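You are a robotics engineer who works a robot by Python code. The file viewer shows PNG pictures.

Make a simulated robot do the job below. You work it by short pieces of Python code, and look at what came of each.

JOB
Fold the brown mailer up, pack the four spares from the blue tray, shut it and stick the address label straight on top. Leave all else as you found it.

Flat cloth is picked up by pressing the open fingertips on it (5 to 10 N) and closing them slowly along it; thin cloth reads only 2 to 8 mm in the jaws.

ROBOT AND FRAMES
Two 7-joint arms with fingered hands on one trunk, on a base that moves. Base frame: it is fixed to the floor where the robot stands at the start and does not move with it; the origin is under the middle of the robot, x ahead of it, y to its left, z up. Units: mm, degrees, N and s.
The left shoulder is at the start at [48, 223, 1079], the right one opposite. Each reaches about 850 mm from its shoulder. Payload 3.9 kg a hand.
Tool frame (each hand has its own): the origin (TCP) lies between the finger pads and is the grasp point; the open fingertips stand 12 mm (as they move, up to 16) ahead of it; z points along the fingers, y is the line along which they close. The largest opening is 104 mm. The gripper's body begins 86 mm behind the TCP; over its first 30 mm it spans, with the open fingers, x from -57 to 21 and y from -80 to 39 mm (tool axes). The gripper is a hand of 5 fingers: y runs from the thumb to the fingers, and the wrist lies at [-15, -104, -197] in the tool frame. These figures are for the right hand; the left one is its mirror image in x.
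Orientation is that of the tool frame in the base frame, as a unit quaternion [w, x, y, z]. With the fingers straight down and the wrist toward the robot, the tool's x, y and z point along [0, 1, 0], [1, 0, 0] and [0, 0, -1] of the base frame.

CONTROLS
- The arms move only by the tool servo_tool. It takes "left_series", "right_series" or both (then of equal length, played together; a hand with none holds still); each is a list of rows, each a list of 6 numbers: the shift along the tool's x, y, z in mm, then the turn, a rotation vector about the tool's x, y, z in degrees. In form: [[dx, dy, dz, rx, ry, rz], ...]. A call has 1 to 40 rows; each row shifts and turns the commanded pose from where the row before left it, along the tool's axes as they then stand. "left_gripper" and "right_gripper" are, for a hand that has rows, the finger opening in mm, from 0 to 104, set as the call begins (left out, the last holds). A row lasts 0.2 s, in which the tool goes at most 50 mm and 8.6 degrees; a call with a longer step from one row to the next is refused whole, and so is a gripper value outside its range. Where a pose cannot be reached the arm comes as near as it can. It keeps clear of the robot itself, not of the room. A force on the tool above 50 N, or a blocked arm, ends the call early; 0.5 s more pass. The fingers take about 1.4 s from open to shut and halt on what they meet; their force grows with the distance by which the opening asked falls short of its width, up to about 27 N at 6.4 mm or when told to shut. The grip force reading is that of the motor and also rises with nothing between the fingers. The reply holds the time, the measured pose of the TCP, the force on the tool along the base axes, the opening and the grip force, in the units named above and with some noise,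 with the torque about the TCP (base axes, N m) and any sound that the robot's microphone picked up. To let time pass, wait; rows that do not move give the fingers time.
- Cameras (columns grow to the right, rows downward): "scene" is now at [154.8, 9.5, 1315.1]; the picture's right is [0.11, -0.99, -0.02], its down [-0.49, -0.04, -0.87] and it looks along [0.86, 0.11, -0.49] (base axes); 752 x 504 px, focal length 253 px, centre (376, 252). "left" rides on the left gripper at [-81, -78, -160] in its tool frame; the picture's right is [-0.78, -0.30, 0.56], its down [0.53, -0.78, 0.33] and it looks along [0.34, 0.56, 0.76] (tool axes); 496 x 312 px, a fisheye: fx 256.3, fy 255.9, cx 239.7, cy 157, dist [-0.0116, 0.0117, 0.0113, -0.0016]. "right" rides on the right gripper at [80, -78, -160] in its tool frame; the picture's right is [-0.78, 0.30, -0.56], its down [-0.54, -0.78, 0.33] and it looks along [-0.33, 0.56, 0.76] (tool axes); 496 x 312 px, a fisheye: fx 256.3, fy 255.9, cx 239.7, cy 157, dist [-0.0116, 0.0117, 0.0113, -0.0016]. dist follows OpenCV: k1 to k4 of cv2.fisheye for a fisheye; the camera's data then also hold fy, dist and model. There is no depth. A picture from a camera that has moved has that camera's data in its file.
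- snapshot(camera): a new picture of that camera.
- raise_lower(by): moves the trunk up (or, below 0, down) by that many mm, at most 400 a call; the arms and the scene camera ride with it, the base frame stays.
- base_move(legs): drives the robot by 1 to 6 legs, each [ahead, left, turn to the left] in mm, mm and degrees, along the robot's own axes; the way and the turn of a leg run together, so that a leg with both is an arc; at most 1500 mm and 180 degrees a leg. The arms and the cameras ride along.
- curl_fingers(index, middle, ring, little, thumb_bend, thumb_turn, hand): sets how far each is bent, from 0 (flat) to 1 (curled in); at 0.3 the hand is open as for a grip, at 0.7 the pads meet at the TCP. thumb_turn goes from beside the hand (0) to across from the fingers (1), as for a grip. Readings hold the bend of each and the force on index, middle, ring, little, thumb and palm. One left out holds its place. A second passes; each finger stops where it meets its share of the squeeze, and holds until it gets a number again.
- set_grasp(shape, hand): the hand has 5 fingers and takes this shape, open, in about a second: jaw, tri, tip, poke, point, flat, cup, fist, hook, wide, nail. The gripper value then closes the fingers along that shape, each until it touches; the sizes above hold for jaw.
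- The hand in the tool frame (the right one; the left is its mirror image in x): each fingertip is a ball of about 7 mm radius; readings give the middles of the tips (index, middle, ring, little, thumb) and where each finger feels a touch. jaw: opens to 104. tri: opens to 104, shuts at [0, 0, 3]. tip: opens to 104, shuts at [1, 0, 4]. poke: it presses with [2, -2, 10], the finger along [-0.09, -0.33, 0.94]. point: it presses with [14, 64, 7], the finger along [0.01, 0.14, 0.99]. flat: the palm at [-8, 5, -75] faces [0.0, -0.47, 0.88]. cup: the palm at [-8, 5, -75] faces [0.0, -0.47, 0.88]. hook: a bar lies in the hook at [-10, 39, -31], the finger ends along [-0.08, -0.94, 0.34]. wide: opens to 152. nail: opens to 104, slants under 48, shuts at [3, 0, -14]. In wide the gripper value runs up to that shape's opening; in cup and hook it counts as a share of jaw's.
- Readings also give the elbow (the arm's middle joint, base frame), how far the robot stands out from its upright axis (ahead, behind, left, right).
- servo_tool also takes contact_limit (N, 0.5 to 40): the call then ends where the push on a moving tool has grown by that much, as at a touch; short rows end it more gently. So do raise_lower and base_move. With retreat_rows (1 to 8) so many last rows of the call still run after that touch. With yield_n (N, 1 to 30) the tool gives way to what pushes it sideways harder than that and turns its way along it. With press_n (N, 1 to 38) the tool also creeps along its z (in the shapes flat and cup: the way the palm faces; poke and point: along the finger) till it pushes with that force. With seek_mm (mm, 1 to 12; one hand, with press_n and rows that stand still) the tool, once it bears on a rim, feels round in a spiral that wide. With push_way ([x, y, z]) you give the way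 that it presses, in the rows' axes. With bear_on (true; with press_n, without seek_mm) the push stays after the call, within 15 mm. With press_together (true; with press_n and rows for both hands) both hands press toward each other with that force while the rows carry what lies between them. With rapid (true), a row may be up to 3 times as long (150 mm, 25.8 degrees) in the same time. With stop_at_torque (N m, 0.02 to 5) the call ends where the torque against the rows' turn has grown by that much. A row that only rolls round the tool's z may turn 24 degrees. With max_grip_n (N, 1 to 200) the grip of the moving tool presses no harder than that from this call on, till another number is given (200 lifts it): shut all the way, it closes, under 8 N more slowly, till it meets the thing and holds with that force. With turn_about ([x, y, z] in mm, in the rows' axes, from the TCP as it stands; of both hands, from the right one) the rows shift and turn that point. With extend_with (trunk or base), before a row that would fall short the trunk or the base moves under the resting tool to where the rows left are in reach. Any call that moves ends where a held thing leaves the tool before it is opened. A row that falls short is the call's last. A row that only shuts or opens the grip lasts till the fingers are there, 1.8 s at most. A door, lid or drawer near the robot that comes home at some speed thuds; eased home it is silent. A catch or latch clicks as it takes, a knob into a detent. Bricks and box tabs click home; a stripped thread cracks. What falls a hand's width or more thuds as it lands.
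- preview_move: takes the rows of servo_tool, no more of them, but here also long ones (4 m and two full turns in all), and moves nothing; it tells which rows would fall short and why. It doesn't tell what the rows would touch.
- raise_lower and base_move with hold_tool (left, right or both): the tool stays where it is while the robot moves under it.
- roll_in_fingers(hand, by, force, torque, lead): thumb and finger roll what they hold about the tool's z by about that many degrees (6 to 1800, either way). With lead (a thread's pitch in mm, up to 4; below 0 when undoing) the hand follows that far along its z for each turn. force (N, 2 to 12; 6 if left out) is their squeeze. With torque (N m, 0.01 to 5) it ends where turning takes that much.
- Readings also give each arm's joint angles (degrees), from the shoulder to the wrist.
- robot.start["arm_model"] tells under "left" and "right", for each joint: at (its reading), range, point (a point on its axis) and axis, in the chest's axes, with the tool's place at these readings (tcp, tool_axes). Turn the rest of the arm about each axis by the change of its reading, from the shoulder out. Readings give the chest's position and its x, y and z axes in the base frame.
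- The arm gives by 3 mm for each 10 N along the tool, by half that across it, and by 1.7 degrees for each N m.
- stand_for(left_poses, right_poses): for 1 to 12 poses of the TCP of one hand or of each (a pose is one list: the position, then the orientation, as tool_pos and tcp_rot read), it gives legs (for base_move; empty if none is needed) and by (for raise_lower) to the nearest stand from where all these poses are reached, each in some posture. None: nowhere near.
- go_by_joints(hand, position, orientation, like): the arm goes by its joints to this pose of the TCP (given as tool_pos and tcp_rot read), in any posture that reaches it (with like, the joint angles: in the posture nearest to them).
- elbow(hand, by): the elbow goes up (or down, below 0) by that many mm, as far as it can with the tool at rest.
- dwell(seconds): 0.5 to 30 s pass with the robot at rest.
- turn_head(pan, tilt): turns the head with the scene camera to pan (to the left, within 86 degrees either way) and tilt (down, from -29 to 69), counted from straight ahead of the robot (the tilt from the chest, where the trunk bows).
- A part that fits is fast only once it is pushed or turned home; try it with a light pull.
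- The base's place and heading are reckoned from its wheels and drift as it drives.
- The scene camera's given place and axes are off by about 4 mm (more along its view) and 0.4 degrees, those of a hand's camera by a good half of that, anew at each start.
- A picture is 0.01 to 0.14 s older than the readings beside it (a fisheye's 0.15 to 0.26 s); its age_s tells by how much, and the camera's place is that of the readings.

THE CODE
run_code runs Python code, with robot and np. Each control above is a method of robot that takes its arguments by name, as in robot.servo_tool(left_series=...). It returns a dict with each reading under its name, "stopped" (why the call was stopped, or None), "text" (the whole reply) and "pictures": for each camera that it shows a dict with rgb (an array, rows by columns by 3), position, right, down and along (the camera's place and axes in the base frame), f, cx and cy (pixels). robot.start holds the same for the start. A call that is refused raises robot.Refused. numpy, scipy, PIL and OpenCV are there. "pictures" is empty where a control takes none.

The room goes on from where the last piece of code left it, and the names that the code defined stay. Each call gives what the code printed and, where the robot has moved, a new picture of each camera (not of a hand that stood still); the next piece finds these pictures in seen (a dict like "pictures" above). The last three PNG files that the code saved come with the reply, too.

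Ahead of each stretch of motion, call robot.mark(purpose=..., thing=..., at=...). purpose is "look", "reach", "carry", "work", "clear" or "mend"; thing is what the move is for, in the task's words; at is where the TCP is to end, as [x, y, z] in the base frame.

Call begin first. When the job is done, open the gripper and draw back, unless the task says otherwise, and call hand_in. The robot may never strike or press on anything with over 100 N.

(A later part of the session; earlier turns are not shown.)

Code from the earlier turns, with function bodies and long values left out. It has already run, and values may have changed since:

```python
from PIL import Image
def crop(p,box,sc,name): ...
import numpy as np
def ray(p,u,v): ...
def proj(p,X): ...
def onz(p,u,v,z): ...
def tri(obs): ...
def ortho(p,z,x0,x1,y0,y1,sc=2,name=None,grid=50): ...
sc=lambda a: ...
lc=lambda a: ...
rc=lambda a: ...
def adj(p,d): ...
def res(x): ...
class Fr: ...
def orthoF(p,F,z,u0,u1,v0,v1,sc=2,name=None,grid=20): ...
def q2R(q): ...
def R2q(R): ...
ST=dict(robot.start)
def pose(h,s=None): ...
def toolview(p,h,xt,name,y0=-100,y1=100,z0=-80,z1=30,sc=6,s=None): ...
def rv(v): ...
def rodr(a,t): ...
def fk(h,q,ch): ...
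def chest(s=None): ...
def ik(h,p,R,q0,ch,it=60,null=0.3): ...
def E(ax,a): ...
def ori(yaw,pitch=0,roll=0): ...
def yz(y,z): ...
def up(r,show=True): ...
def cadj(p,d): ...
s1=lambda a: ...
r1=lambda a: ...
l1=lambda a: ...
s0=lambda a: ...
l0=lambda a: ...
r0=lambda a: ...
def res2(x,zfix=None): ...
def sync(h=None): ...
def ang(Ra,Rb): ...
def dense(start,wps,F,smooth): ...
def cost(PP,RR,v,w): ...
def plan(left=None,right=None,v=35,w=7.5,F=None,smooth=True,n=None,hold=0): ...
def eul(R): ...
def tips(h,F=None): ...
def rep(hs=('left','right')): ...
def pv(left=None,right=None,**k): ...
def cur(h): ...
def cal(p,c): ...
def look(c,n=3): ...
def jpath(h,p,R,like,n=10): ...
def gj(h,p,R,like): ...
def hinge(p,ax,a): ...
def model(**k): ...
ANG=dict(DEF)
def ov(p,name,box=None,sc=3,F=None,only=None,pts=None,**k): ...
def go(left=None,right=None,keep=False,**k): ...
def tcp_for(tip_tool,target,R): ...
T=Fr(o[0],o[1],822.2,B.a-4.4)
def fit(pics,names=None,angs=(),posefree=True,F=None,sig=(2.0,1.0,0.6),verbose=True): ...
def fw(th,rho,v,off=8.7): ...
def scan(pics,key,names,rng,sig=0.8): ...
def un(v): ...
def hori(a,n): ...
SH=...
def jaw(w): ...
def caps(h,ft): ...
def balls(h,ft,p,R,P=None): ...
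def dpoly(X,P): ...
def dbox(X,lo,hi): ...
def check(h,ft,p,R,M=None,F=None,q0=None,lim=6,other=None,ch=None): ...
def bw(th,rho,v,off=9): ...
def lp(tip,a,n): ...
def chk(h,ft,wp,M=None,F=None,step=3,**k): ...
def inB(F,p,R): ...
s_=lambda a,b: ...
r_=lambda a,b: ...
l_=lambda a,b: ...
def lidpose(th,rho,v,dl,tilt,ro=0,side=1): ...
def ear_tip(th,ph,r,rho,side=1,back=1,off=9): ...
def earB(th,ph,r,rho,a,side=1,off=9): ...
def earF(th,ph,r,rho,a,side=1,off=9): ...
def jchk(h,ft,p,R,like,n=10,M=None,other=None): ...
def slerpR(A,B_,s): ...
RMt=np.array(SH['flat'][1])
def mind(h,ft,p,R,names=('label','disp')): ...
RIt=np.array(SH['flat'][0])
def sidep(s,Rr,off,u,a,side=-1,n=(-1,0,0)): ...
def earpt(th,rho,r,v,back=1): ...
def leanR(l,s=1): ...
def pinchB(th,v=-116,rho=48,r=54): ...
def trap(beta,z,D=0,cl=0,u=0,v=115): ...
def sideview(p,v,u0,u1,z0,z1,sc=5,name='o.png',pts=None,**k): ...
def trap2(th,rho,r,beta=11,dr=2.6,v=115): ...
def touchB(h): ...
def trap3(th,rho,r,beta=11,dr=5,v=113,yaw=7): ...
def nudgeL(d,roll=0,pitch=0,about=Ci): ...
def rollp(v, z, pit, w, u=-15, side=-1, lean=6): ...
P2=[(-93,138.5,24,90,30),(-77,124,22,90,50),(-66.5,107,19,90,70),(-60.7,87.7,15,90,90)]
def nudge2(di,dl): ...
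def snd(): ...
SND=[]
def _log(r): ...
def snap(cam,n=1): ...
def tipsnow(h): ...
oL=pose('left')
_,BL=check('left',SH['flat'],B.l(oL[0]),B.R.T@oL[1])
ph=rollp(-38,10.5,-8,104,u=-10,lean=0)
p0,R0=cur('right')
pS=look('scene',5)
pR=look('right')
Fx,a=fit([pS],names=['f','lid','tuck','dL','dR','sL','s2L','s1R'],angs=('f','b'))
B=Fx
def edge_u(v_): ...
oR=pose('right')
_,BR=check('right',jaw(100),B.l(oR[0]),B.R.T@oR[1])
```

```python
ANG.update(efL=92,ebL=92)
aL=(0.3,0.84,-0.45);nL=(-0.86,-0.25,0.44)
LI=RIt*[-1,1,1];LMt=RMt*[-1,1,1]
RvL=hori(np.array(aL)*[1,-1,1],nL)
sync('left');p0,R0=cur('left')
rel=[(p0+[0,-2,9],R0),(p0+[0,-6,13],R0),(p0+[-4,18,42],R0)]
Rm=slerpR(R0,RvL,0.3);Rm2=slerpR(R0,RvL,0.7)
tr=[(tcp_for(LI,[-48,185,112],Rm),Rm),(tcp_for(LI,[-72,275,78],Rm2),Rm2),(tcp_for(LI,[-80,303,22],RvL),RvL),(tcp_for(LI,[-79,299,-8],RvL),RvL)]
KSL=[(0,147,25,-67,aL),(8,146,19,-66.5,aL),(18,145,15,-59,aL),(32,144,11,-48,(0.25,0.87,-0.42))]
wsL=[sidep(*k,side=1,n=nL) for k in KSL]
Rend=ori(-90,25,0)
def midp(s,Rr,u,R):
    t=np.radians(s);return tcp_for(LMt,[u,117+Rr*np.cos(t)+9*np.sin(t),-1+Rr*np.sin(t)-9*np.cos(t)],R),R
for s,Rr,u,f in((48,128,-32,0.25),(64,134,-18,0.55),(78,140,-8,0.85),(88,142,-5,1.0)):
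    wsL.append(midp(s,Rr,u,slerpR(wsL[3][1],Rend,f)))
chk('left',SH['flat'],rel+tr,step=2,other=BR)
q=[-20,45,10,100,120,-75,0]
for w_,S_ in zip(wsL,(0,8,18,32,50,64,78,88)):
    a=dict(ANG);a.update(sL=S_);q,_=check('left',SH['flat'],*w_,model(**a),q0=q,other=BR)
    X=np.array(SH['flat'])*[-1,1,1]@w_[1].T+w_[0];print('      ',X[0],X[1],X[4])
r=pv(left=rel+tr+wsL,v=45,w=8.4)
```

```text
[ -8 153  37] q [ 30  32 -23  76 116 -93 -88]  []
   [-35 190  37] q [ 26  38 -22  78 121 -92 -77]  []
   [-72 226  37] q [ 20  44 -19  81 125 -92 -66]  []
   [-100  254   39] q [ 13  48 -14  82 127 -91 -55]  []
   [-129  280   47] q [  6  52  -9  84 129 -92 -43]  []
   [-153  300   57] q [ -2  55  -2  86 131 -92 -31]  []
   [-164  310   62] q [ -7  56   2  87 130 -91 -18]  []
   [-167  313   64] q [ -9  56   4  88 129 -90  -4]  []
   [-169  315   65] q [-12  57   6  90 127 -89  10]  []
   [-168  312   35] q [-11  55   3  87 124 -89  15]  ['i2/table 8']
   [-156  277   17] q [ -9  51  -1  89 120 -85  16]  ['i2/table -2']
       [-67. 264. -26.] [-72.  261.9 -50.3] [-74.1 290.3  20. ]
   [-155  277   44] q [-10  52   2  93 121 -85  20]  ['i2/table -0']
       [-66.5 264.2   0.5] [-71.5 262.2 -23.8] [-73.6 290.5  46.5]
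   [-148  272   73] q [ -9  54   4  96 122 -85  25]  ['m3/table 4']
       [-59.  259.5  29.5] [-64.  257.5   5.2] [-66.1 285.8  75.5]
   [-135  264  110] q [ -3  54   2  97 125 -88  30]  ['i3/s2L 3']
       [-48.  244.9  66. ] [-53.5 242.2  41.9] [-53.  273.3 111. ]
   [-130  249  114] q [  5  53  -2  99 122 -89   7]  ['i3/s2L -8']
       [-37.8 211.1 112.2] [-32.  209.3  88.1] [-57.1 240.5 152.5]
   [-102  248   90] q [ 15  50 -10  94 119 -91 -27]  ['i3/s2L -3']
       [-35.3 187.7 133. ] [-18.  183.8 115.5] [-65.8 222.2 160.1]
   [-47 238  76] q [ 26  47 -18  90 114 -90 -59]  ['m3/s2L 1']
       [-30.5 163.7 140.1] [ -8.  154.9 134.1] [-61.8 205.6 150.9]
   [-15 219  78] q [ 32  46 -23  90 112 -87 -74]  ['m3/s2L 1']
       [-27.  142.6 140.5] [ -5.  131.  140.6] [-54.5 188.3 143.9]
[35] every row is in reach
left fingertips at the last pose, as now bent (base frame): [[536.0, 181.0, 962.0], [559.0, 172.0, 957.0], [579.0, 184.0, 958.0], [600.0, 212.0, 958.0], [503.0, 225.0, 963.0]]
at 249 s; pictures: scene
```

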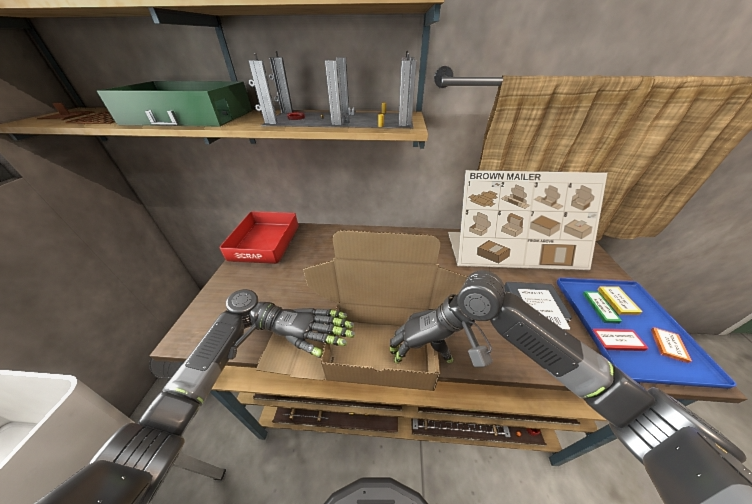

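```python
rel=[(p0+[0,-2,8],R0),(p0+[0,-6,11],R0),(p0+[-4,16,42],R0)]
robot.mark(purpose="reach",thing="left side wall of the mailer",at=[float(a) for a in B.w(tr[-1][0])])
r=go(left=rel[:2],v=4,w=4,quiet=True)
r=go(left=rel[2:]+tr,v=32,w=8,keep=True);print(snd())
pS=look('scene');pL=look('left');pR=look('right')
ov(pS,'s.png',(200,220,520,450),4)
ov(pL,'l.png',None,2.5)
```

```text
t 255.2 stopped: None
  ! right_touch: [-, [-9.2, 62.2, 11.7], -, -, -]
left tcp [-169.1  311.3   37.3] ypr [ 61.7 -85.9 -54.7] err [-1.3 -0.2  2. ] 1.0 F [ 0.3 -0.3  1. ] w 0.0 ff [0.1, 0.0, 0.0, 0.0, 0.1, 0.0]
   idx [-81.1 299.5  -6.8] mid [-87.1 297.8 -31.5] thumb [-86.6 324.8  40.5] q [-11  68 -11  88 138 -78   7]
[]
at 256 s; pictures: scene, right, left, s.png, l.png
```

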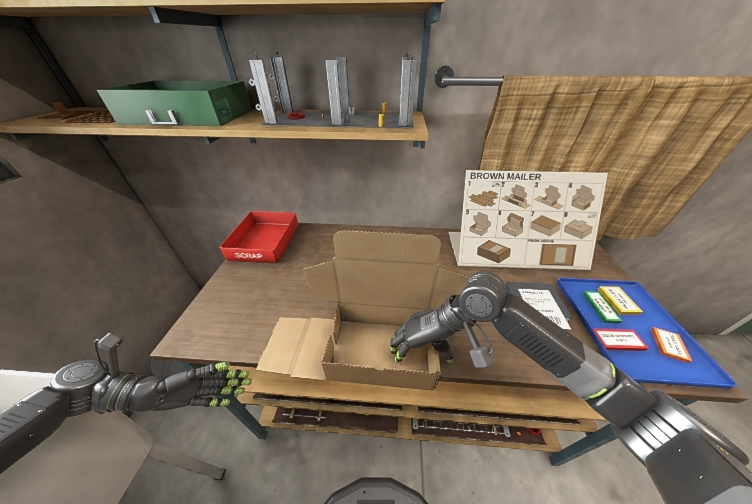

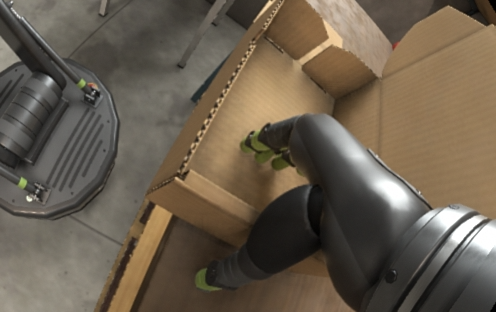

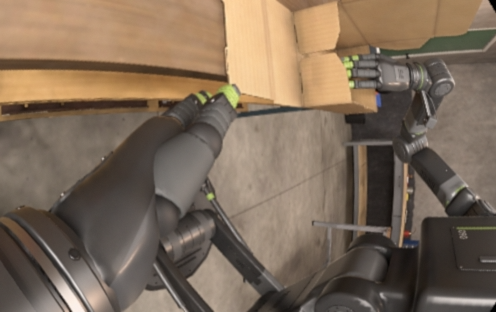

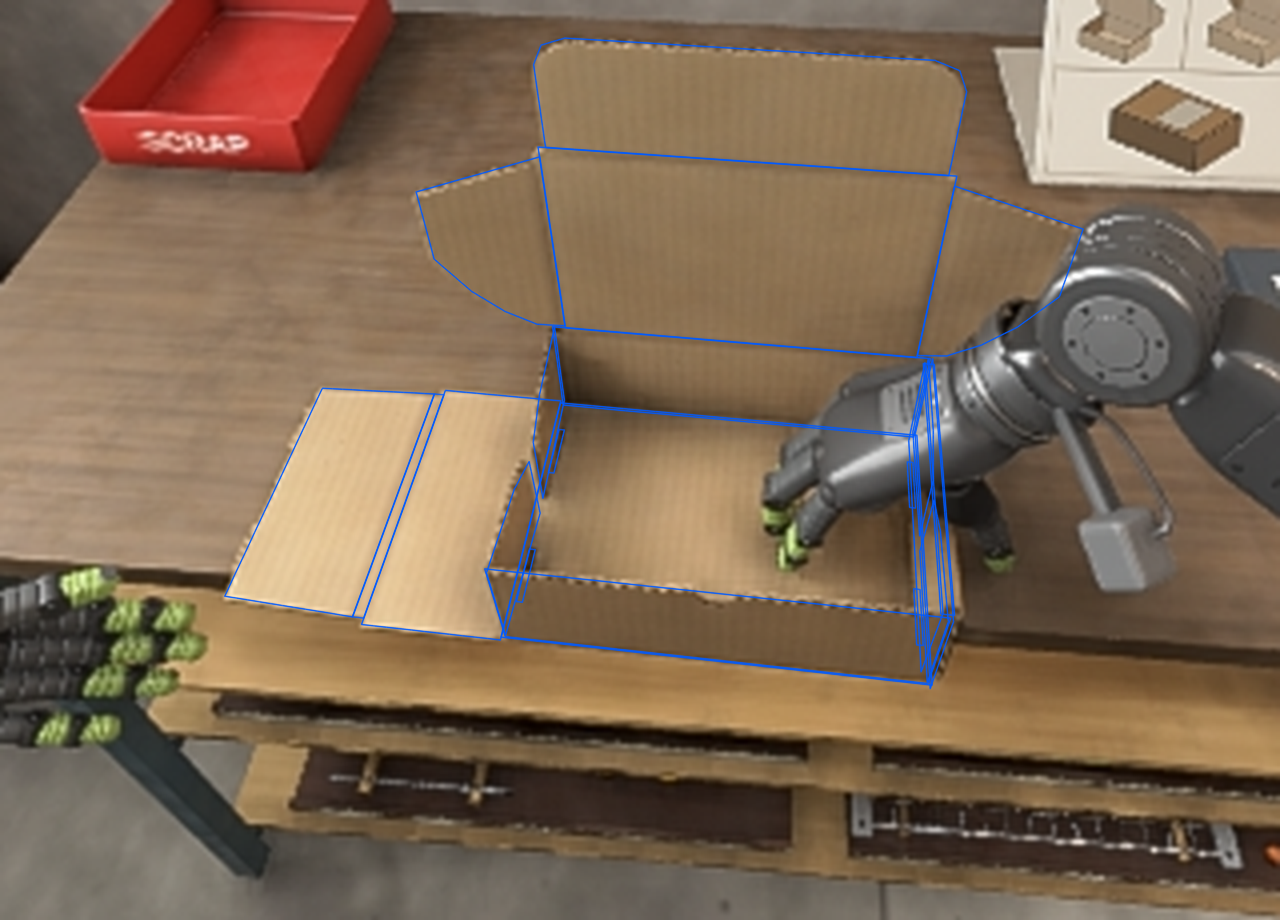

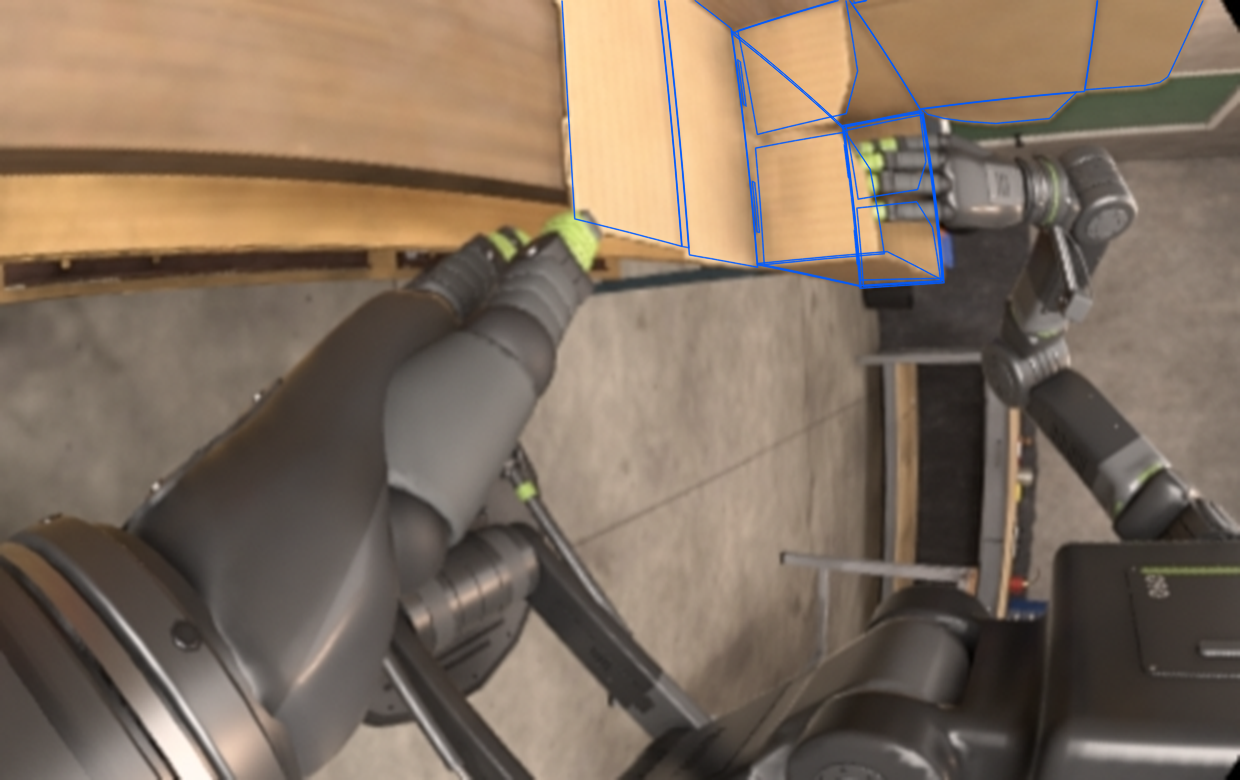

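```python
aL2=(0.22,0.86,-0.45)
KSL=[(0,145,25,-65.5,aL2),(8,145,19,-65,aL2),(18,144,15,-58,aL2),(32,144,11,-48,(0.22,0.87,-0.42))]
wsL[:4]=[sidep(*k,side=1,n=nL) for k in KSL]
robot.mark(purpose="work",thing="raise the left side wall and roll its flap over the ears",at=[float(a) for a in B.w(rollp(-102,30,0,9,side=1)[0])])
r=go(left=wsL[:4],v=14,w=4);print(snd(),touchB('left'));rep(['right'])
pS=look('scene');pL=look('left');pR=look('right')
ov(pS,'s.png',(200,220,520,450),4,sL=26,s1L=6,s2L=6)
```

```text
t 259.5 stopped: None
  ! left_touch: [[-18.2, 95.1, -21.0], -, -, -, -]
  ! right_touch: [-, [-9.0, 62.9, 10.5], -, -, [3.9, -32.5, -54.5]]
left tcp [-132.8  266.   108.4] ypr [ 61.7 -91.  -55.3] err [ 1.5  0.  -2.5] 0.4 F [-0.4  1.6 -1.4] w 0.0 ff [1.0, 0.0, 0.0, 0.0, 0.0, 0.0]
   idx [-45.7 245.2  62.9] mid [-53.2 243.2  39.3] thumb [-49.6 273.6 109.8] q [  2  67 -15  96 137 -79  21]
[] [[-45.5, 241.0, 69.0], None, None, None, None]
t 259.5 stopped: None
  ! left_touch: [[-18.2, 95.1, -21.0], -, -, -, -]
  ! right_touch: [-, [-9.0, 62.9, 10.5], -, -, [3.9, -32.5, -54.5]]
right tcp [-11.7 -95.   18.3] ypr [90.5 -6.2 -0.4] err [-0.4  4.1 -8.4] 1.8 F [ 0.5  3.  11.9] w 95.3 ff [0.1, 12.2, 0.0, 0.0, 0.8, 0.0]
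   idx [-18.4 -37.8   8.5] mid [ -1.6 -35.7   9.6] thumb [ -11.1 -152.5   24. ] q [ 39  38 -46 112  70 -81 -31]
at 260 s; pictures: scene, right, left, s.png
```

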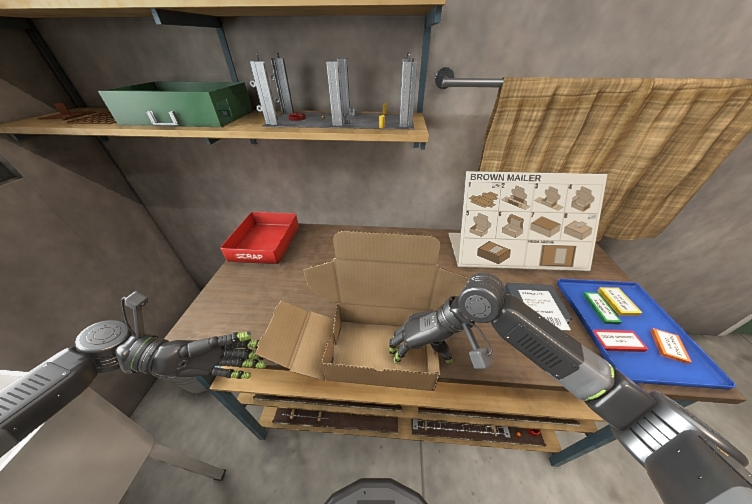

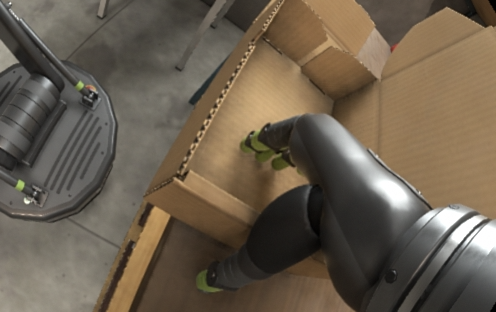

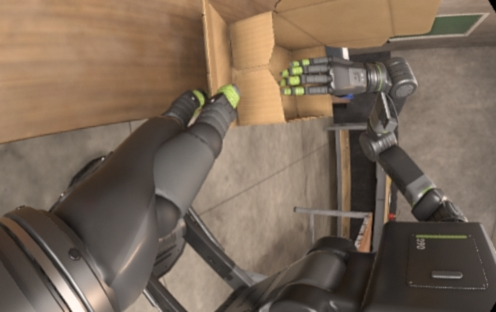

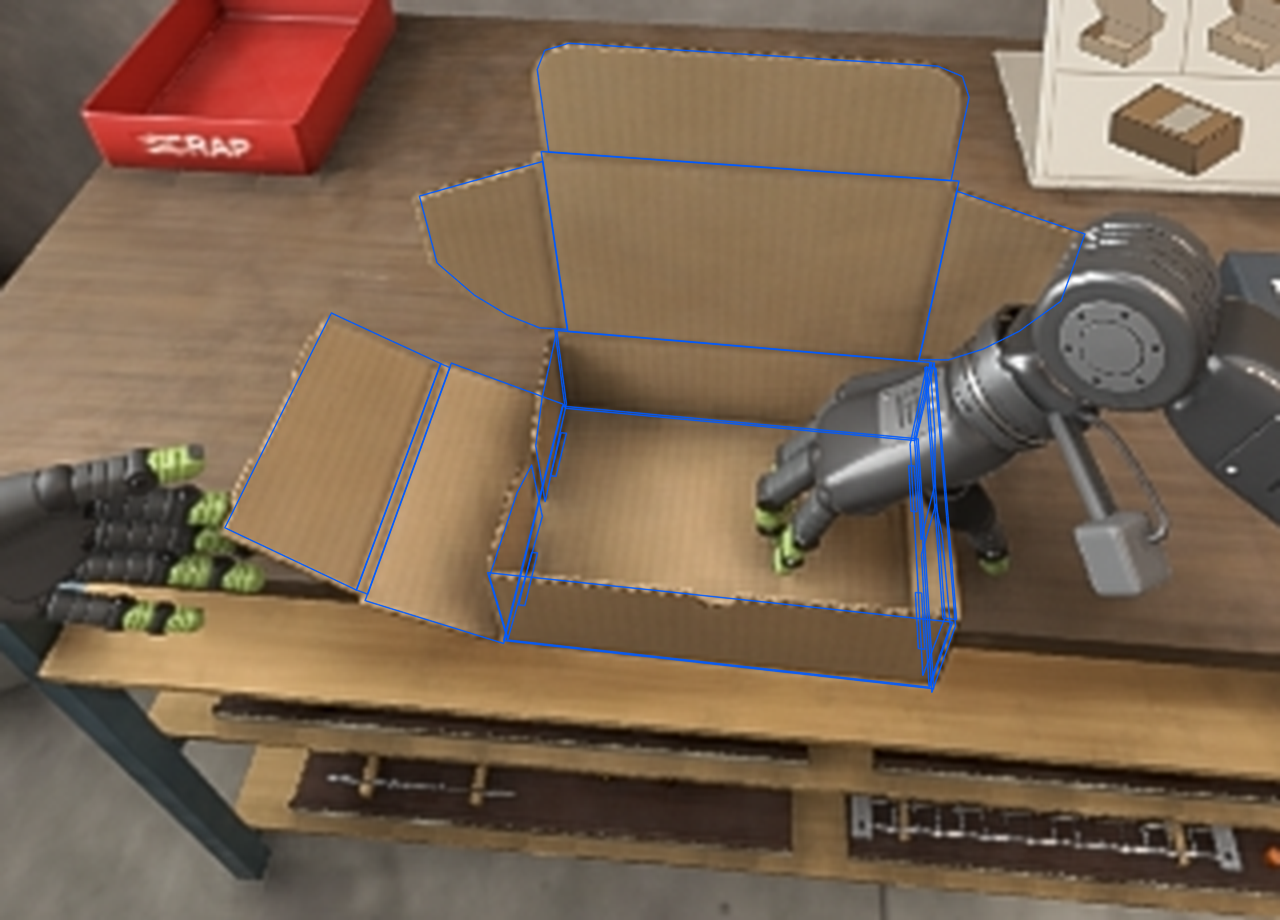

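```python
r=go(left=wsL[4:],v=20,w=7.5);print(snd(),touchB('left'))
pS=look('scene');ov(pS,'l.png',(200,200,520,430),4,sL=86,s1L=4,s2L=4)
sync('left');p0,R0=cur('left')
X=np.array(jaw(104))*[-1,1,1]@R0.T+p0;print(X)
if not r['stopped'] and max(ST['left_finger forces'])>0.2:
    r=up(robot.set_grasp(shape='jaw',hand='left'),False);rep();print(touchB('left'))
pS=look('scene');pL=look('left');pR=look('right')
ov(pS,'s.png',(200,200,520,430),4,sL=70,s1L=3,s2L=3)
```

```text
t 266.4 stopped: None
  ! left_touch: [-, [12.6, 115.3, -23.0], -, -, -]
  ! right_touch: [-, [-8.3, 60.8, 13.0], -, -, [4.2, -32.0, -55.5]]
left tcp [-13.5 219.5  77.3] ypr [-90.4  25.2   0.2] err [ 1.6  0.6 -0.3] 0.5 F [-0.2  2.6 -1.2] w 95.9 ff [0.0, 2.1, 0.0, 0.1, 0.0, 0.0]
   idx [-26.3 143.4 140.1] mid [ -6.5 130.6 142. ] thumb [-54.9 189.4 143.5] q [ 29  40 -15  90 106 -93 -73]
[] [None, [-1.8, 124.9, 147.3], None, None, None]
[[-20.  164.9  99.7]
 [ -3.  164.3  98.9]
 [ 14.  165.  103. ]
 [ 29.  175.7 118.9]
 [-13.1 272.9  49.9]]
t 267.9 stopped: None
  ! left_touch: [-, [11.0, 76.5, -11.9], -, -, -]
  ! right_touch: [-, [-9.4, 61.0, 10.7], -, -, -]
left tcp [-14.2 218.   77.9] ypr [-90.4  25.2  -0. ] err [-0.6 -1.5  0.6] 0.2 F [0.3 1.1 0.6] w 99.9 ff [0.1, 0.5, 0.0, 0.0, 0.0, 0.1]
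   idx [-20.2 161.8 102.6] mid [ -3.6 159.9 101.8] thumb [-22.2 265.2  51.9] q [ 29  40 -15  90 106 -93 -72]
right tcp [-10.8 -97.6  19.7] ypr [90.1 -6.7 -0.2] err [ 0.5  1.5 -7. ] 1.4 F [ 1.6 -3.1 12.2] w 94.8 ff [0.0, 13.0, 0.0, 0.0, 0.0, 0.0]
   idx [-17.1 -40.4   9.5] mid [ -0.1 -39.7   9. ] thumb [  -9.7 -155.4   24.3] q [ 39  38 -46 112  69 -81 -30]
[None, [-3.6, 153.8, 121.2], None, None, None]
at 269 s; pictures: scene, right, left, l.png, s.png
```

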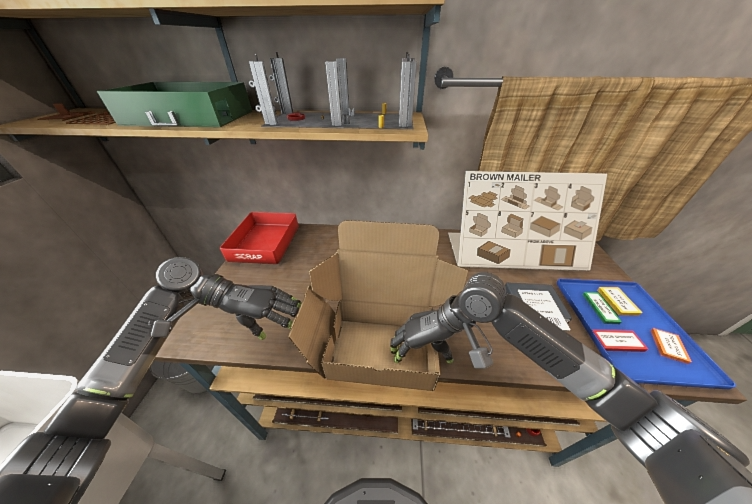

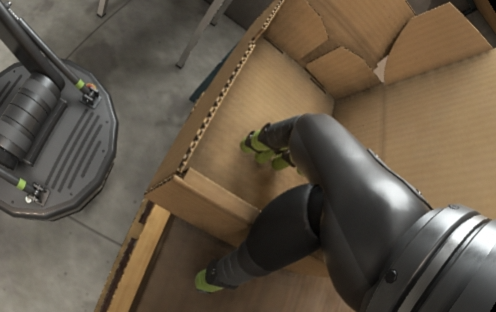

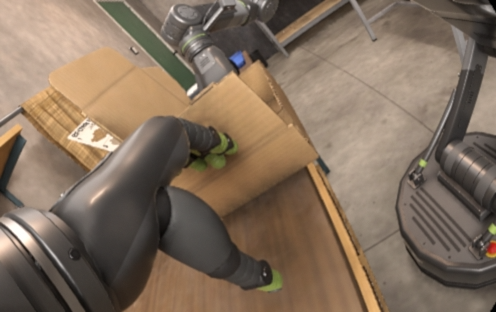

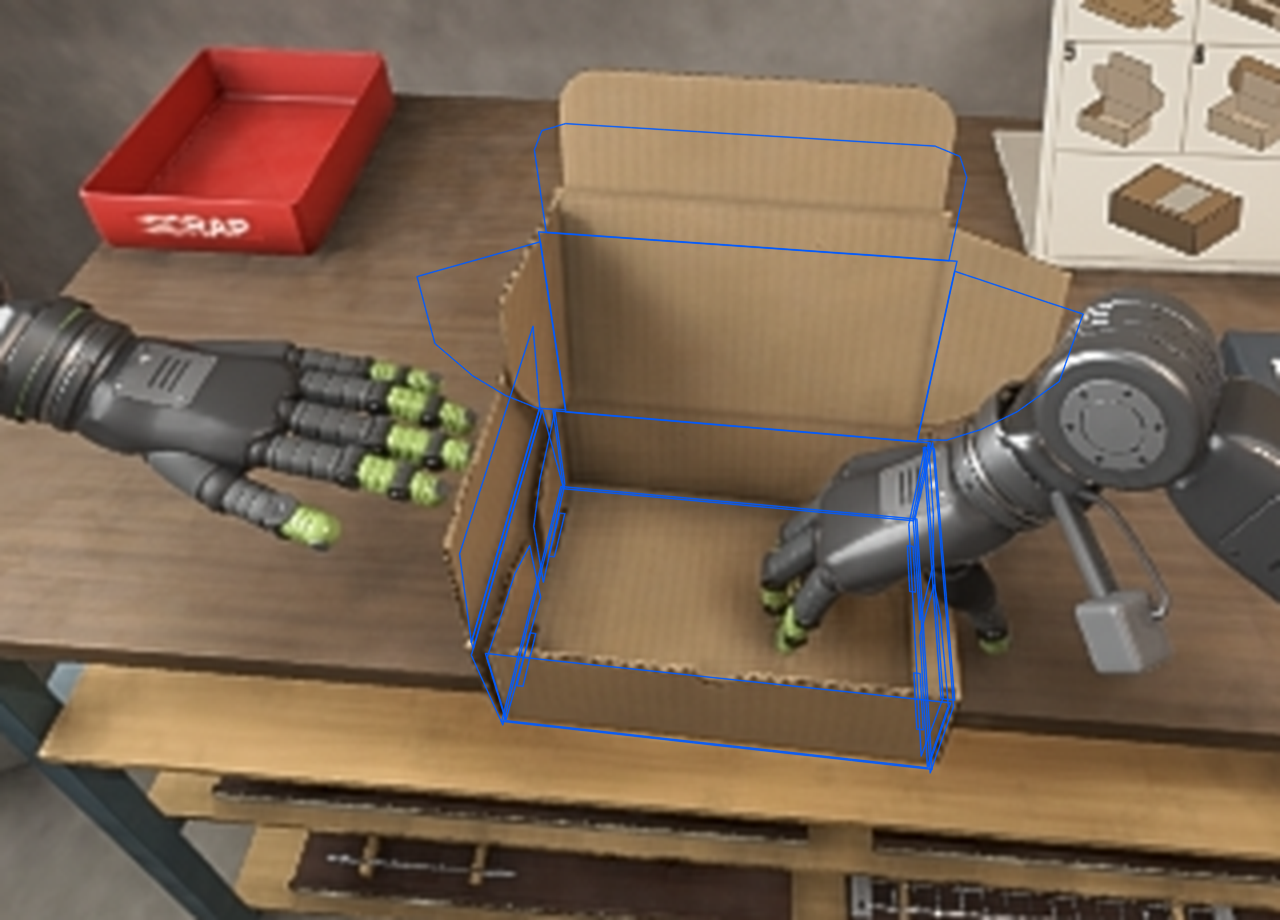

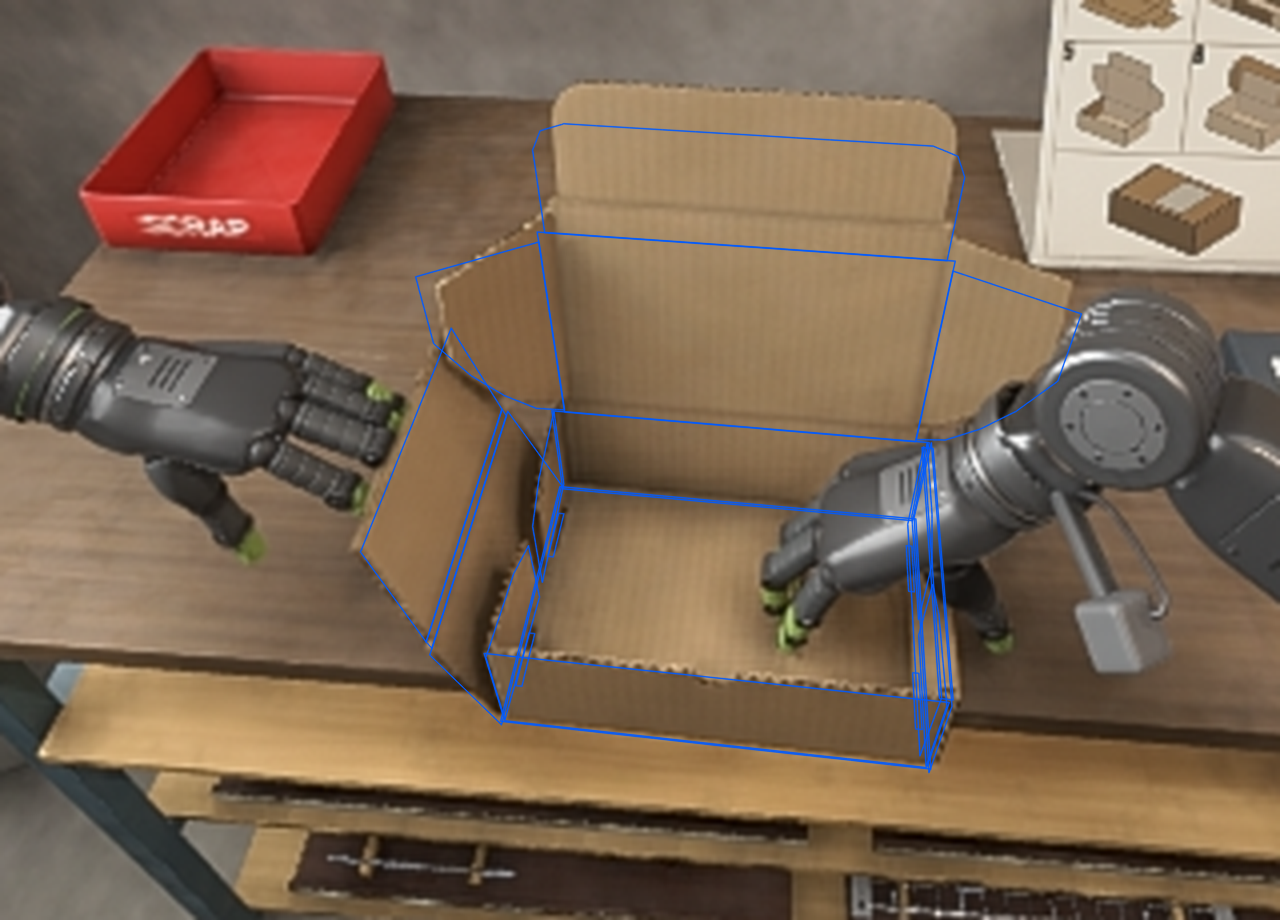

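```python
pS=look('scene',5);pR=look('right',3)
ANG.update(sL=69,s1L=2,s2L=2,lid=-6,dL=35)
Fx,a=fit([pS],names=['f','lid','tuck','dL','dR','sL','s2L'],angs=('lid','dL','sL','dR'))
print(B.l(Fx.o),Fx.a-B.a)
ov(pS,'s.png',(270,210,400,390),6,F=Fx,**a)
crop(pR,(270,0,490,110),6,'r.png')
```

```text
fit: T [48.5 -8.9  0. ] angle -2.52 {'lid': np.float64(-6.2), 'dL': np.float64(47.6), 'sL': np.float64(71.1), 'dR': np.float64(-14.2)}
[1.7 2.7 0. ] -0.5624907908420402
at 271 s; pictures: s.png, r.png
```

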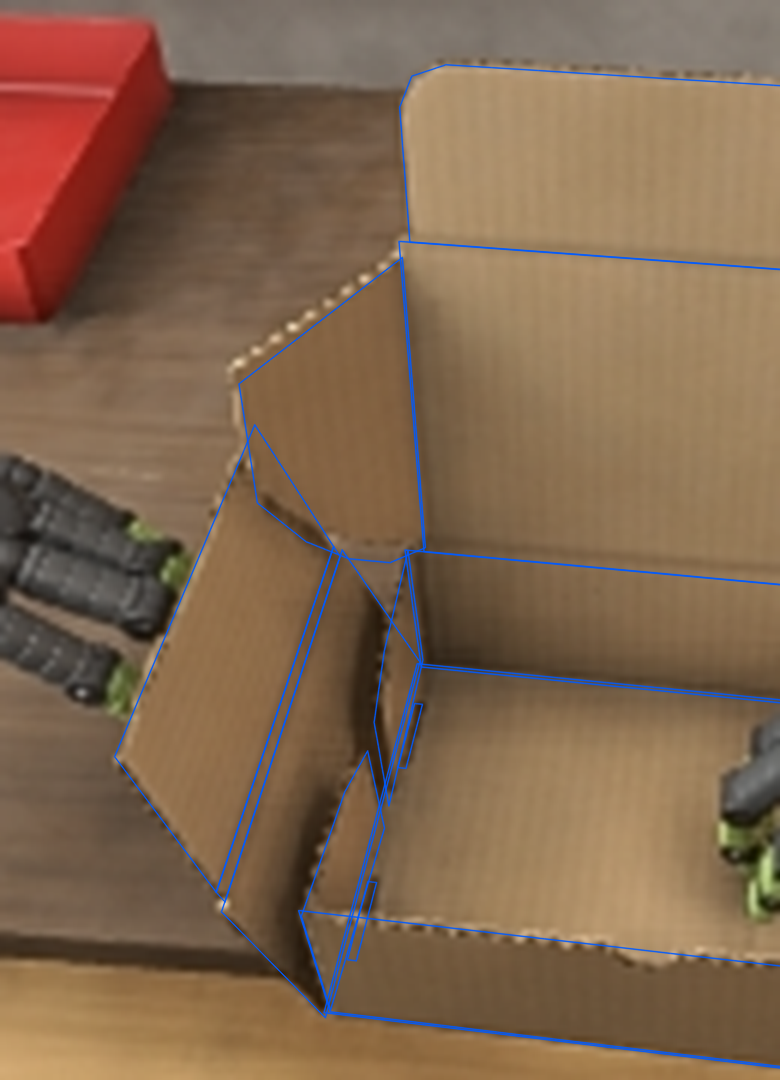

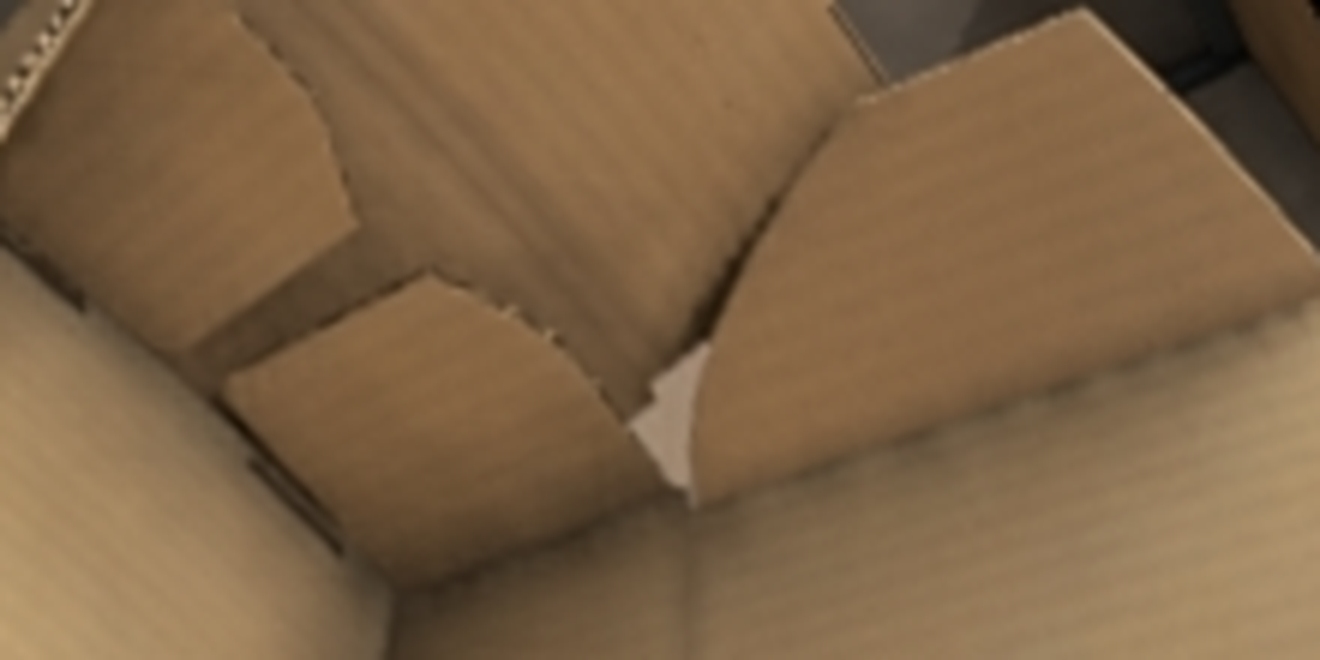

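```python
B=Fx;ANG.update(lid=-6,dL=45,sL=42,s1L=0,s2L=0,dR=0)
oR=pose('right');_,BR=check('right',jaw(96),B.l(oR[0]),B.R.T@oR[1])
RL=ori(-90,25,0)
wa=[(np.array(p,float),RL) for p in([-14,246,88],[-14,264,122],[-14,250,152],[-12,190,146],[-6,160,128])]
wb=[(np.array(p,float),RL) for p in([35,162,125],[92,160,125])]
sync('left');chk('left',jaw(40),wa,step=1,other=BR)
for w_,d,l in zip(wb,(12,-40),(-10,-20)):
    check('left',jaw(40),*w_,model(**dict(ANG,dL=d,lid=l)),other=BR,lim=12)
r=pv(left=wa+wb)
```

```text
[ -12 -100   20] q [ 43  40 -51 112  72 -77 -29]  ['m3/table 4']
   [-14 247  88] q [ 34  46 -22  86 113 -92 -76]  ['m3/s2L -6']
   [-14 264 117] q [ 38  51 -25  85 118 -92 -76]  []
   [-14 254 149] q [ 42  52 -27  88 121 -91 -72]  []
   [-13 222 150] q [ 42  51 -29  92 120 -87 -68]  []
   [-12 188 146] q [ 43  49 -31  96 117 -83 -65]  []
   [ -6 160 128] q [ 42  45 -33  96 114 -80 -64]  ['l1/dL -3']
   [ 35 162 125] q [ 45  36 -28  85 107 -88 -66]  ['l3/dL -0']
   [ 92 160 125] q [ 54  29 -32  68 105 -91 -72]  ['m2/lid 11', 'l3/dL -6']
[9] every row is in reach
left fingertips at the last pose, as now bent (base frame): [[651.0, 158.0, 969.0], [668.0, 158.0, 968.0], [685.0, 160.0, 972.0], [699.0, 173.0, 988.0], [649.0, 266.0, 921.0]]
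at 274 s; pictures: scene, right
```

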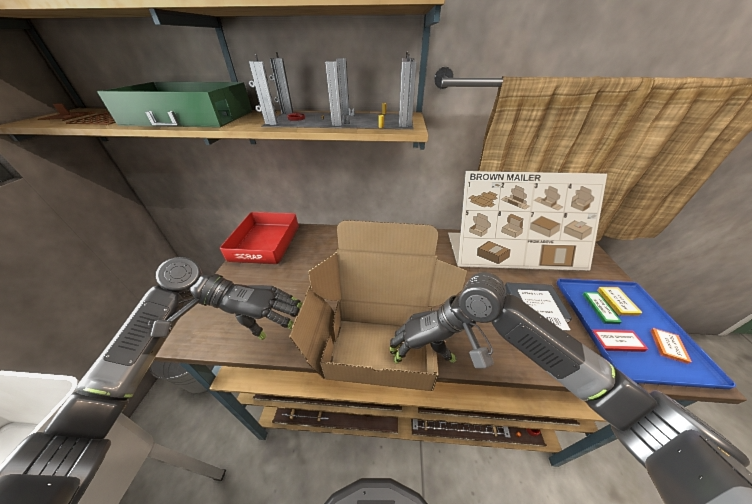

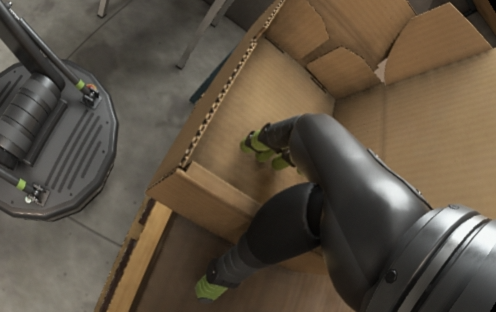

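```python
ps=look('scene');pl_=look('left');pr_=look('right')
ANG['sL']=71
ov(ps,'a.png',(200,130,560,420),3)
Image.fromarray(pl_['rgb']).resize((992,624),Image.LANCZOS).save('b.png')
Image.fromarray(pr_['rgb']).resize((992,624),Image.LANCZOS).save('c.png')
print(P2)
for p,R in wa+wb: print(np.round(p),np.round(R,2).tolist())
```

```text
[(-93, 138.5, 24, 90, 30), (-77, 124, 22, 90, 50), (-66.5, 107, 19, 90, 70), (-60.7, 87.7, 15, 90, 90)]
[-14. 246.  88.] [[1.0, 0.0, 0.0], [0.0, -0.91, -0.42], [0.0, 0.42, -0.91]]
[-14. 264. 122.] [[1.0, 0.0, 0.0], [0.0, -0.91, -0.42], [0.0, 0.42, -0.91]]
[-14. 250. 152.] [[1.0, 0.0, 0.0], [0.0, -0.91, -0.42], [0.0, 0.42, -0.91]]
[-12. 190. 146.] [[1.0, 0.0, 0.0], [0.0, -0.91, -0.42], [0.0, 0.42, -0.91]]
[ -6. 160. 128.] [[1.0, 0.0, 0.0], [0.0, -0.91, -0.42], [0.0, 0.42, -0.91]]
[ 35. 162. 125.] [[1.0, 0.0, 0.0], [0.0, -0.91, -0.42], [0.0, 0.42, -0.91]]
[ 92. 160. 125.] [[1.0, 0.0, 0.0], [0.0, -0.91, -0.42], [0.0, 0.42, -0.91]]
at 276 s; pictures: a.png, b.png, c.png
```

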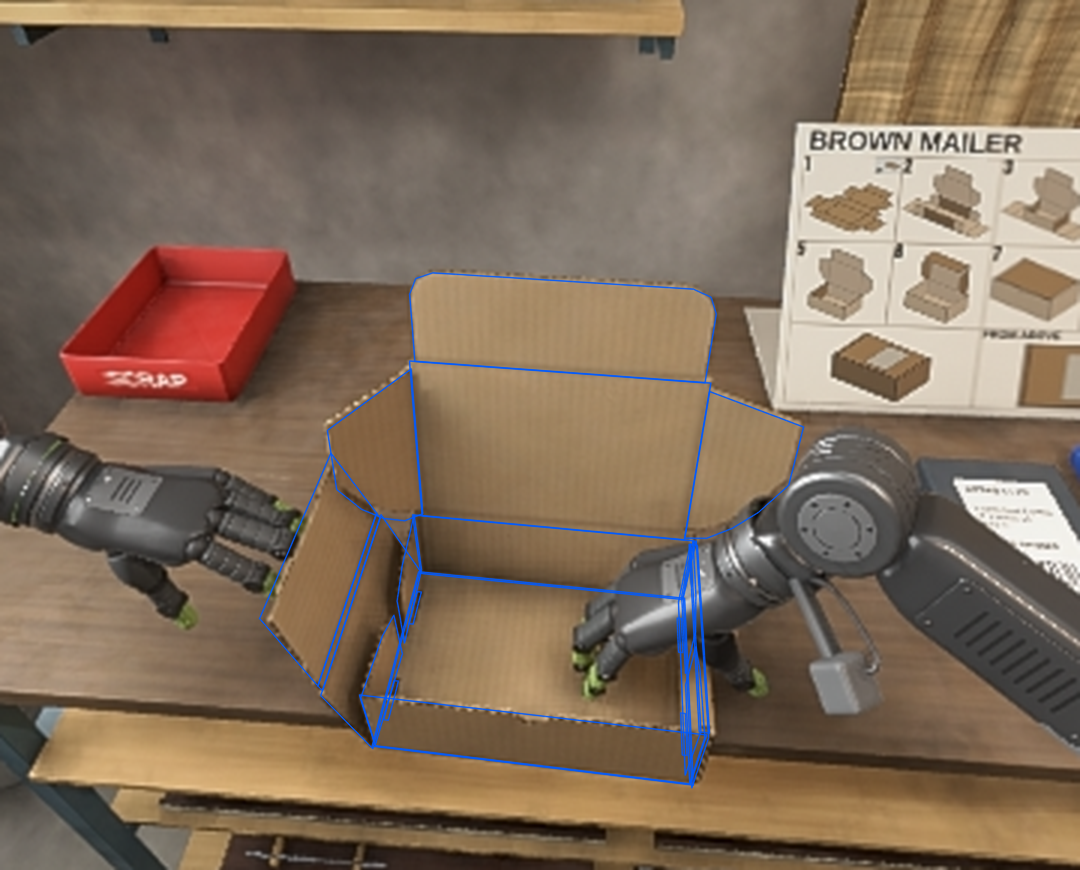

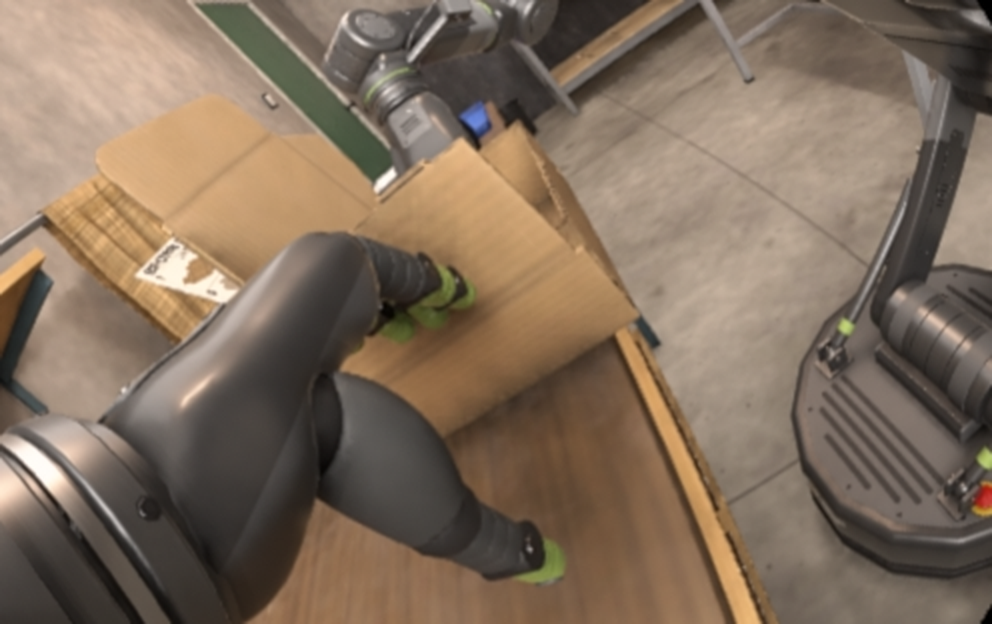

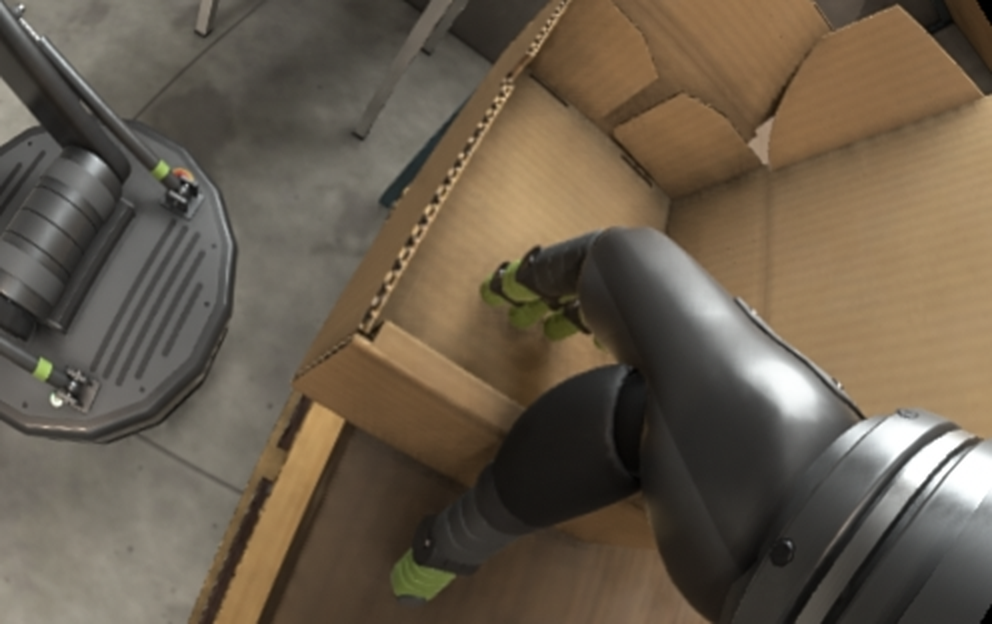

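```python
robot.mark(purpose="mend",thing="left dust flap of the mailer's lid",at=B.w(wa[-1][0]).tolist())
r=go(left=wa,lg=40,v=25)
ps=look('scene');ANG['sL']=42
Fx,a=fit([ps],names=['f','b','lid','tuck','dL','dR','sL','s2L','floor'],angs=['lid','dL','sL'])
ov(ps,'a.png',(200,130,560,420),3,F=Fx,**a)
```

```text
t 279.5 stopped: None
  ! right_touch: [-, [-9.3, 61.2, 11.3], -, -, [4.5, -26.9, -56.2]]
left tcp [ -7.4 161.5 126.6] ypr [-89.7  25.    0.1] err [-1.4  1.5 -1.4] 0.3 F [-0.  -0.1 -0.3] w 39.6 ff [0.0, 0.0, 0.0, 0.0, 0.1, 0.0]
   idx [-13.5 134.9 134. ] mid [  3.9 135.4 134.5] thumb [ -7.3 185.  111.5] q [ 36  37 -19  97 105 -90 -61]
fit: T [48.4 -9.4  0. ] angle -2.24 {'lid': np.float64(-6.4), 'dL': np.float64(42.8), 'sL': np.float64(40.8)}
at 280 s; pictures: scene, left, a.png
```

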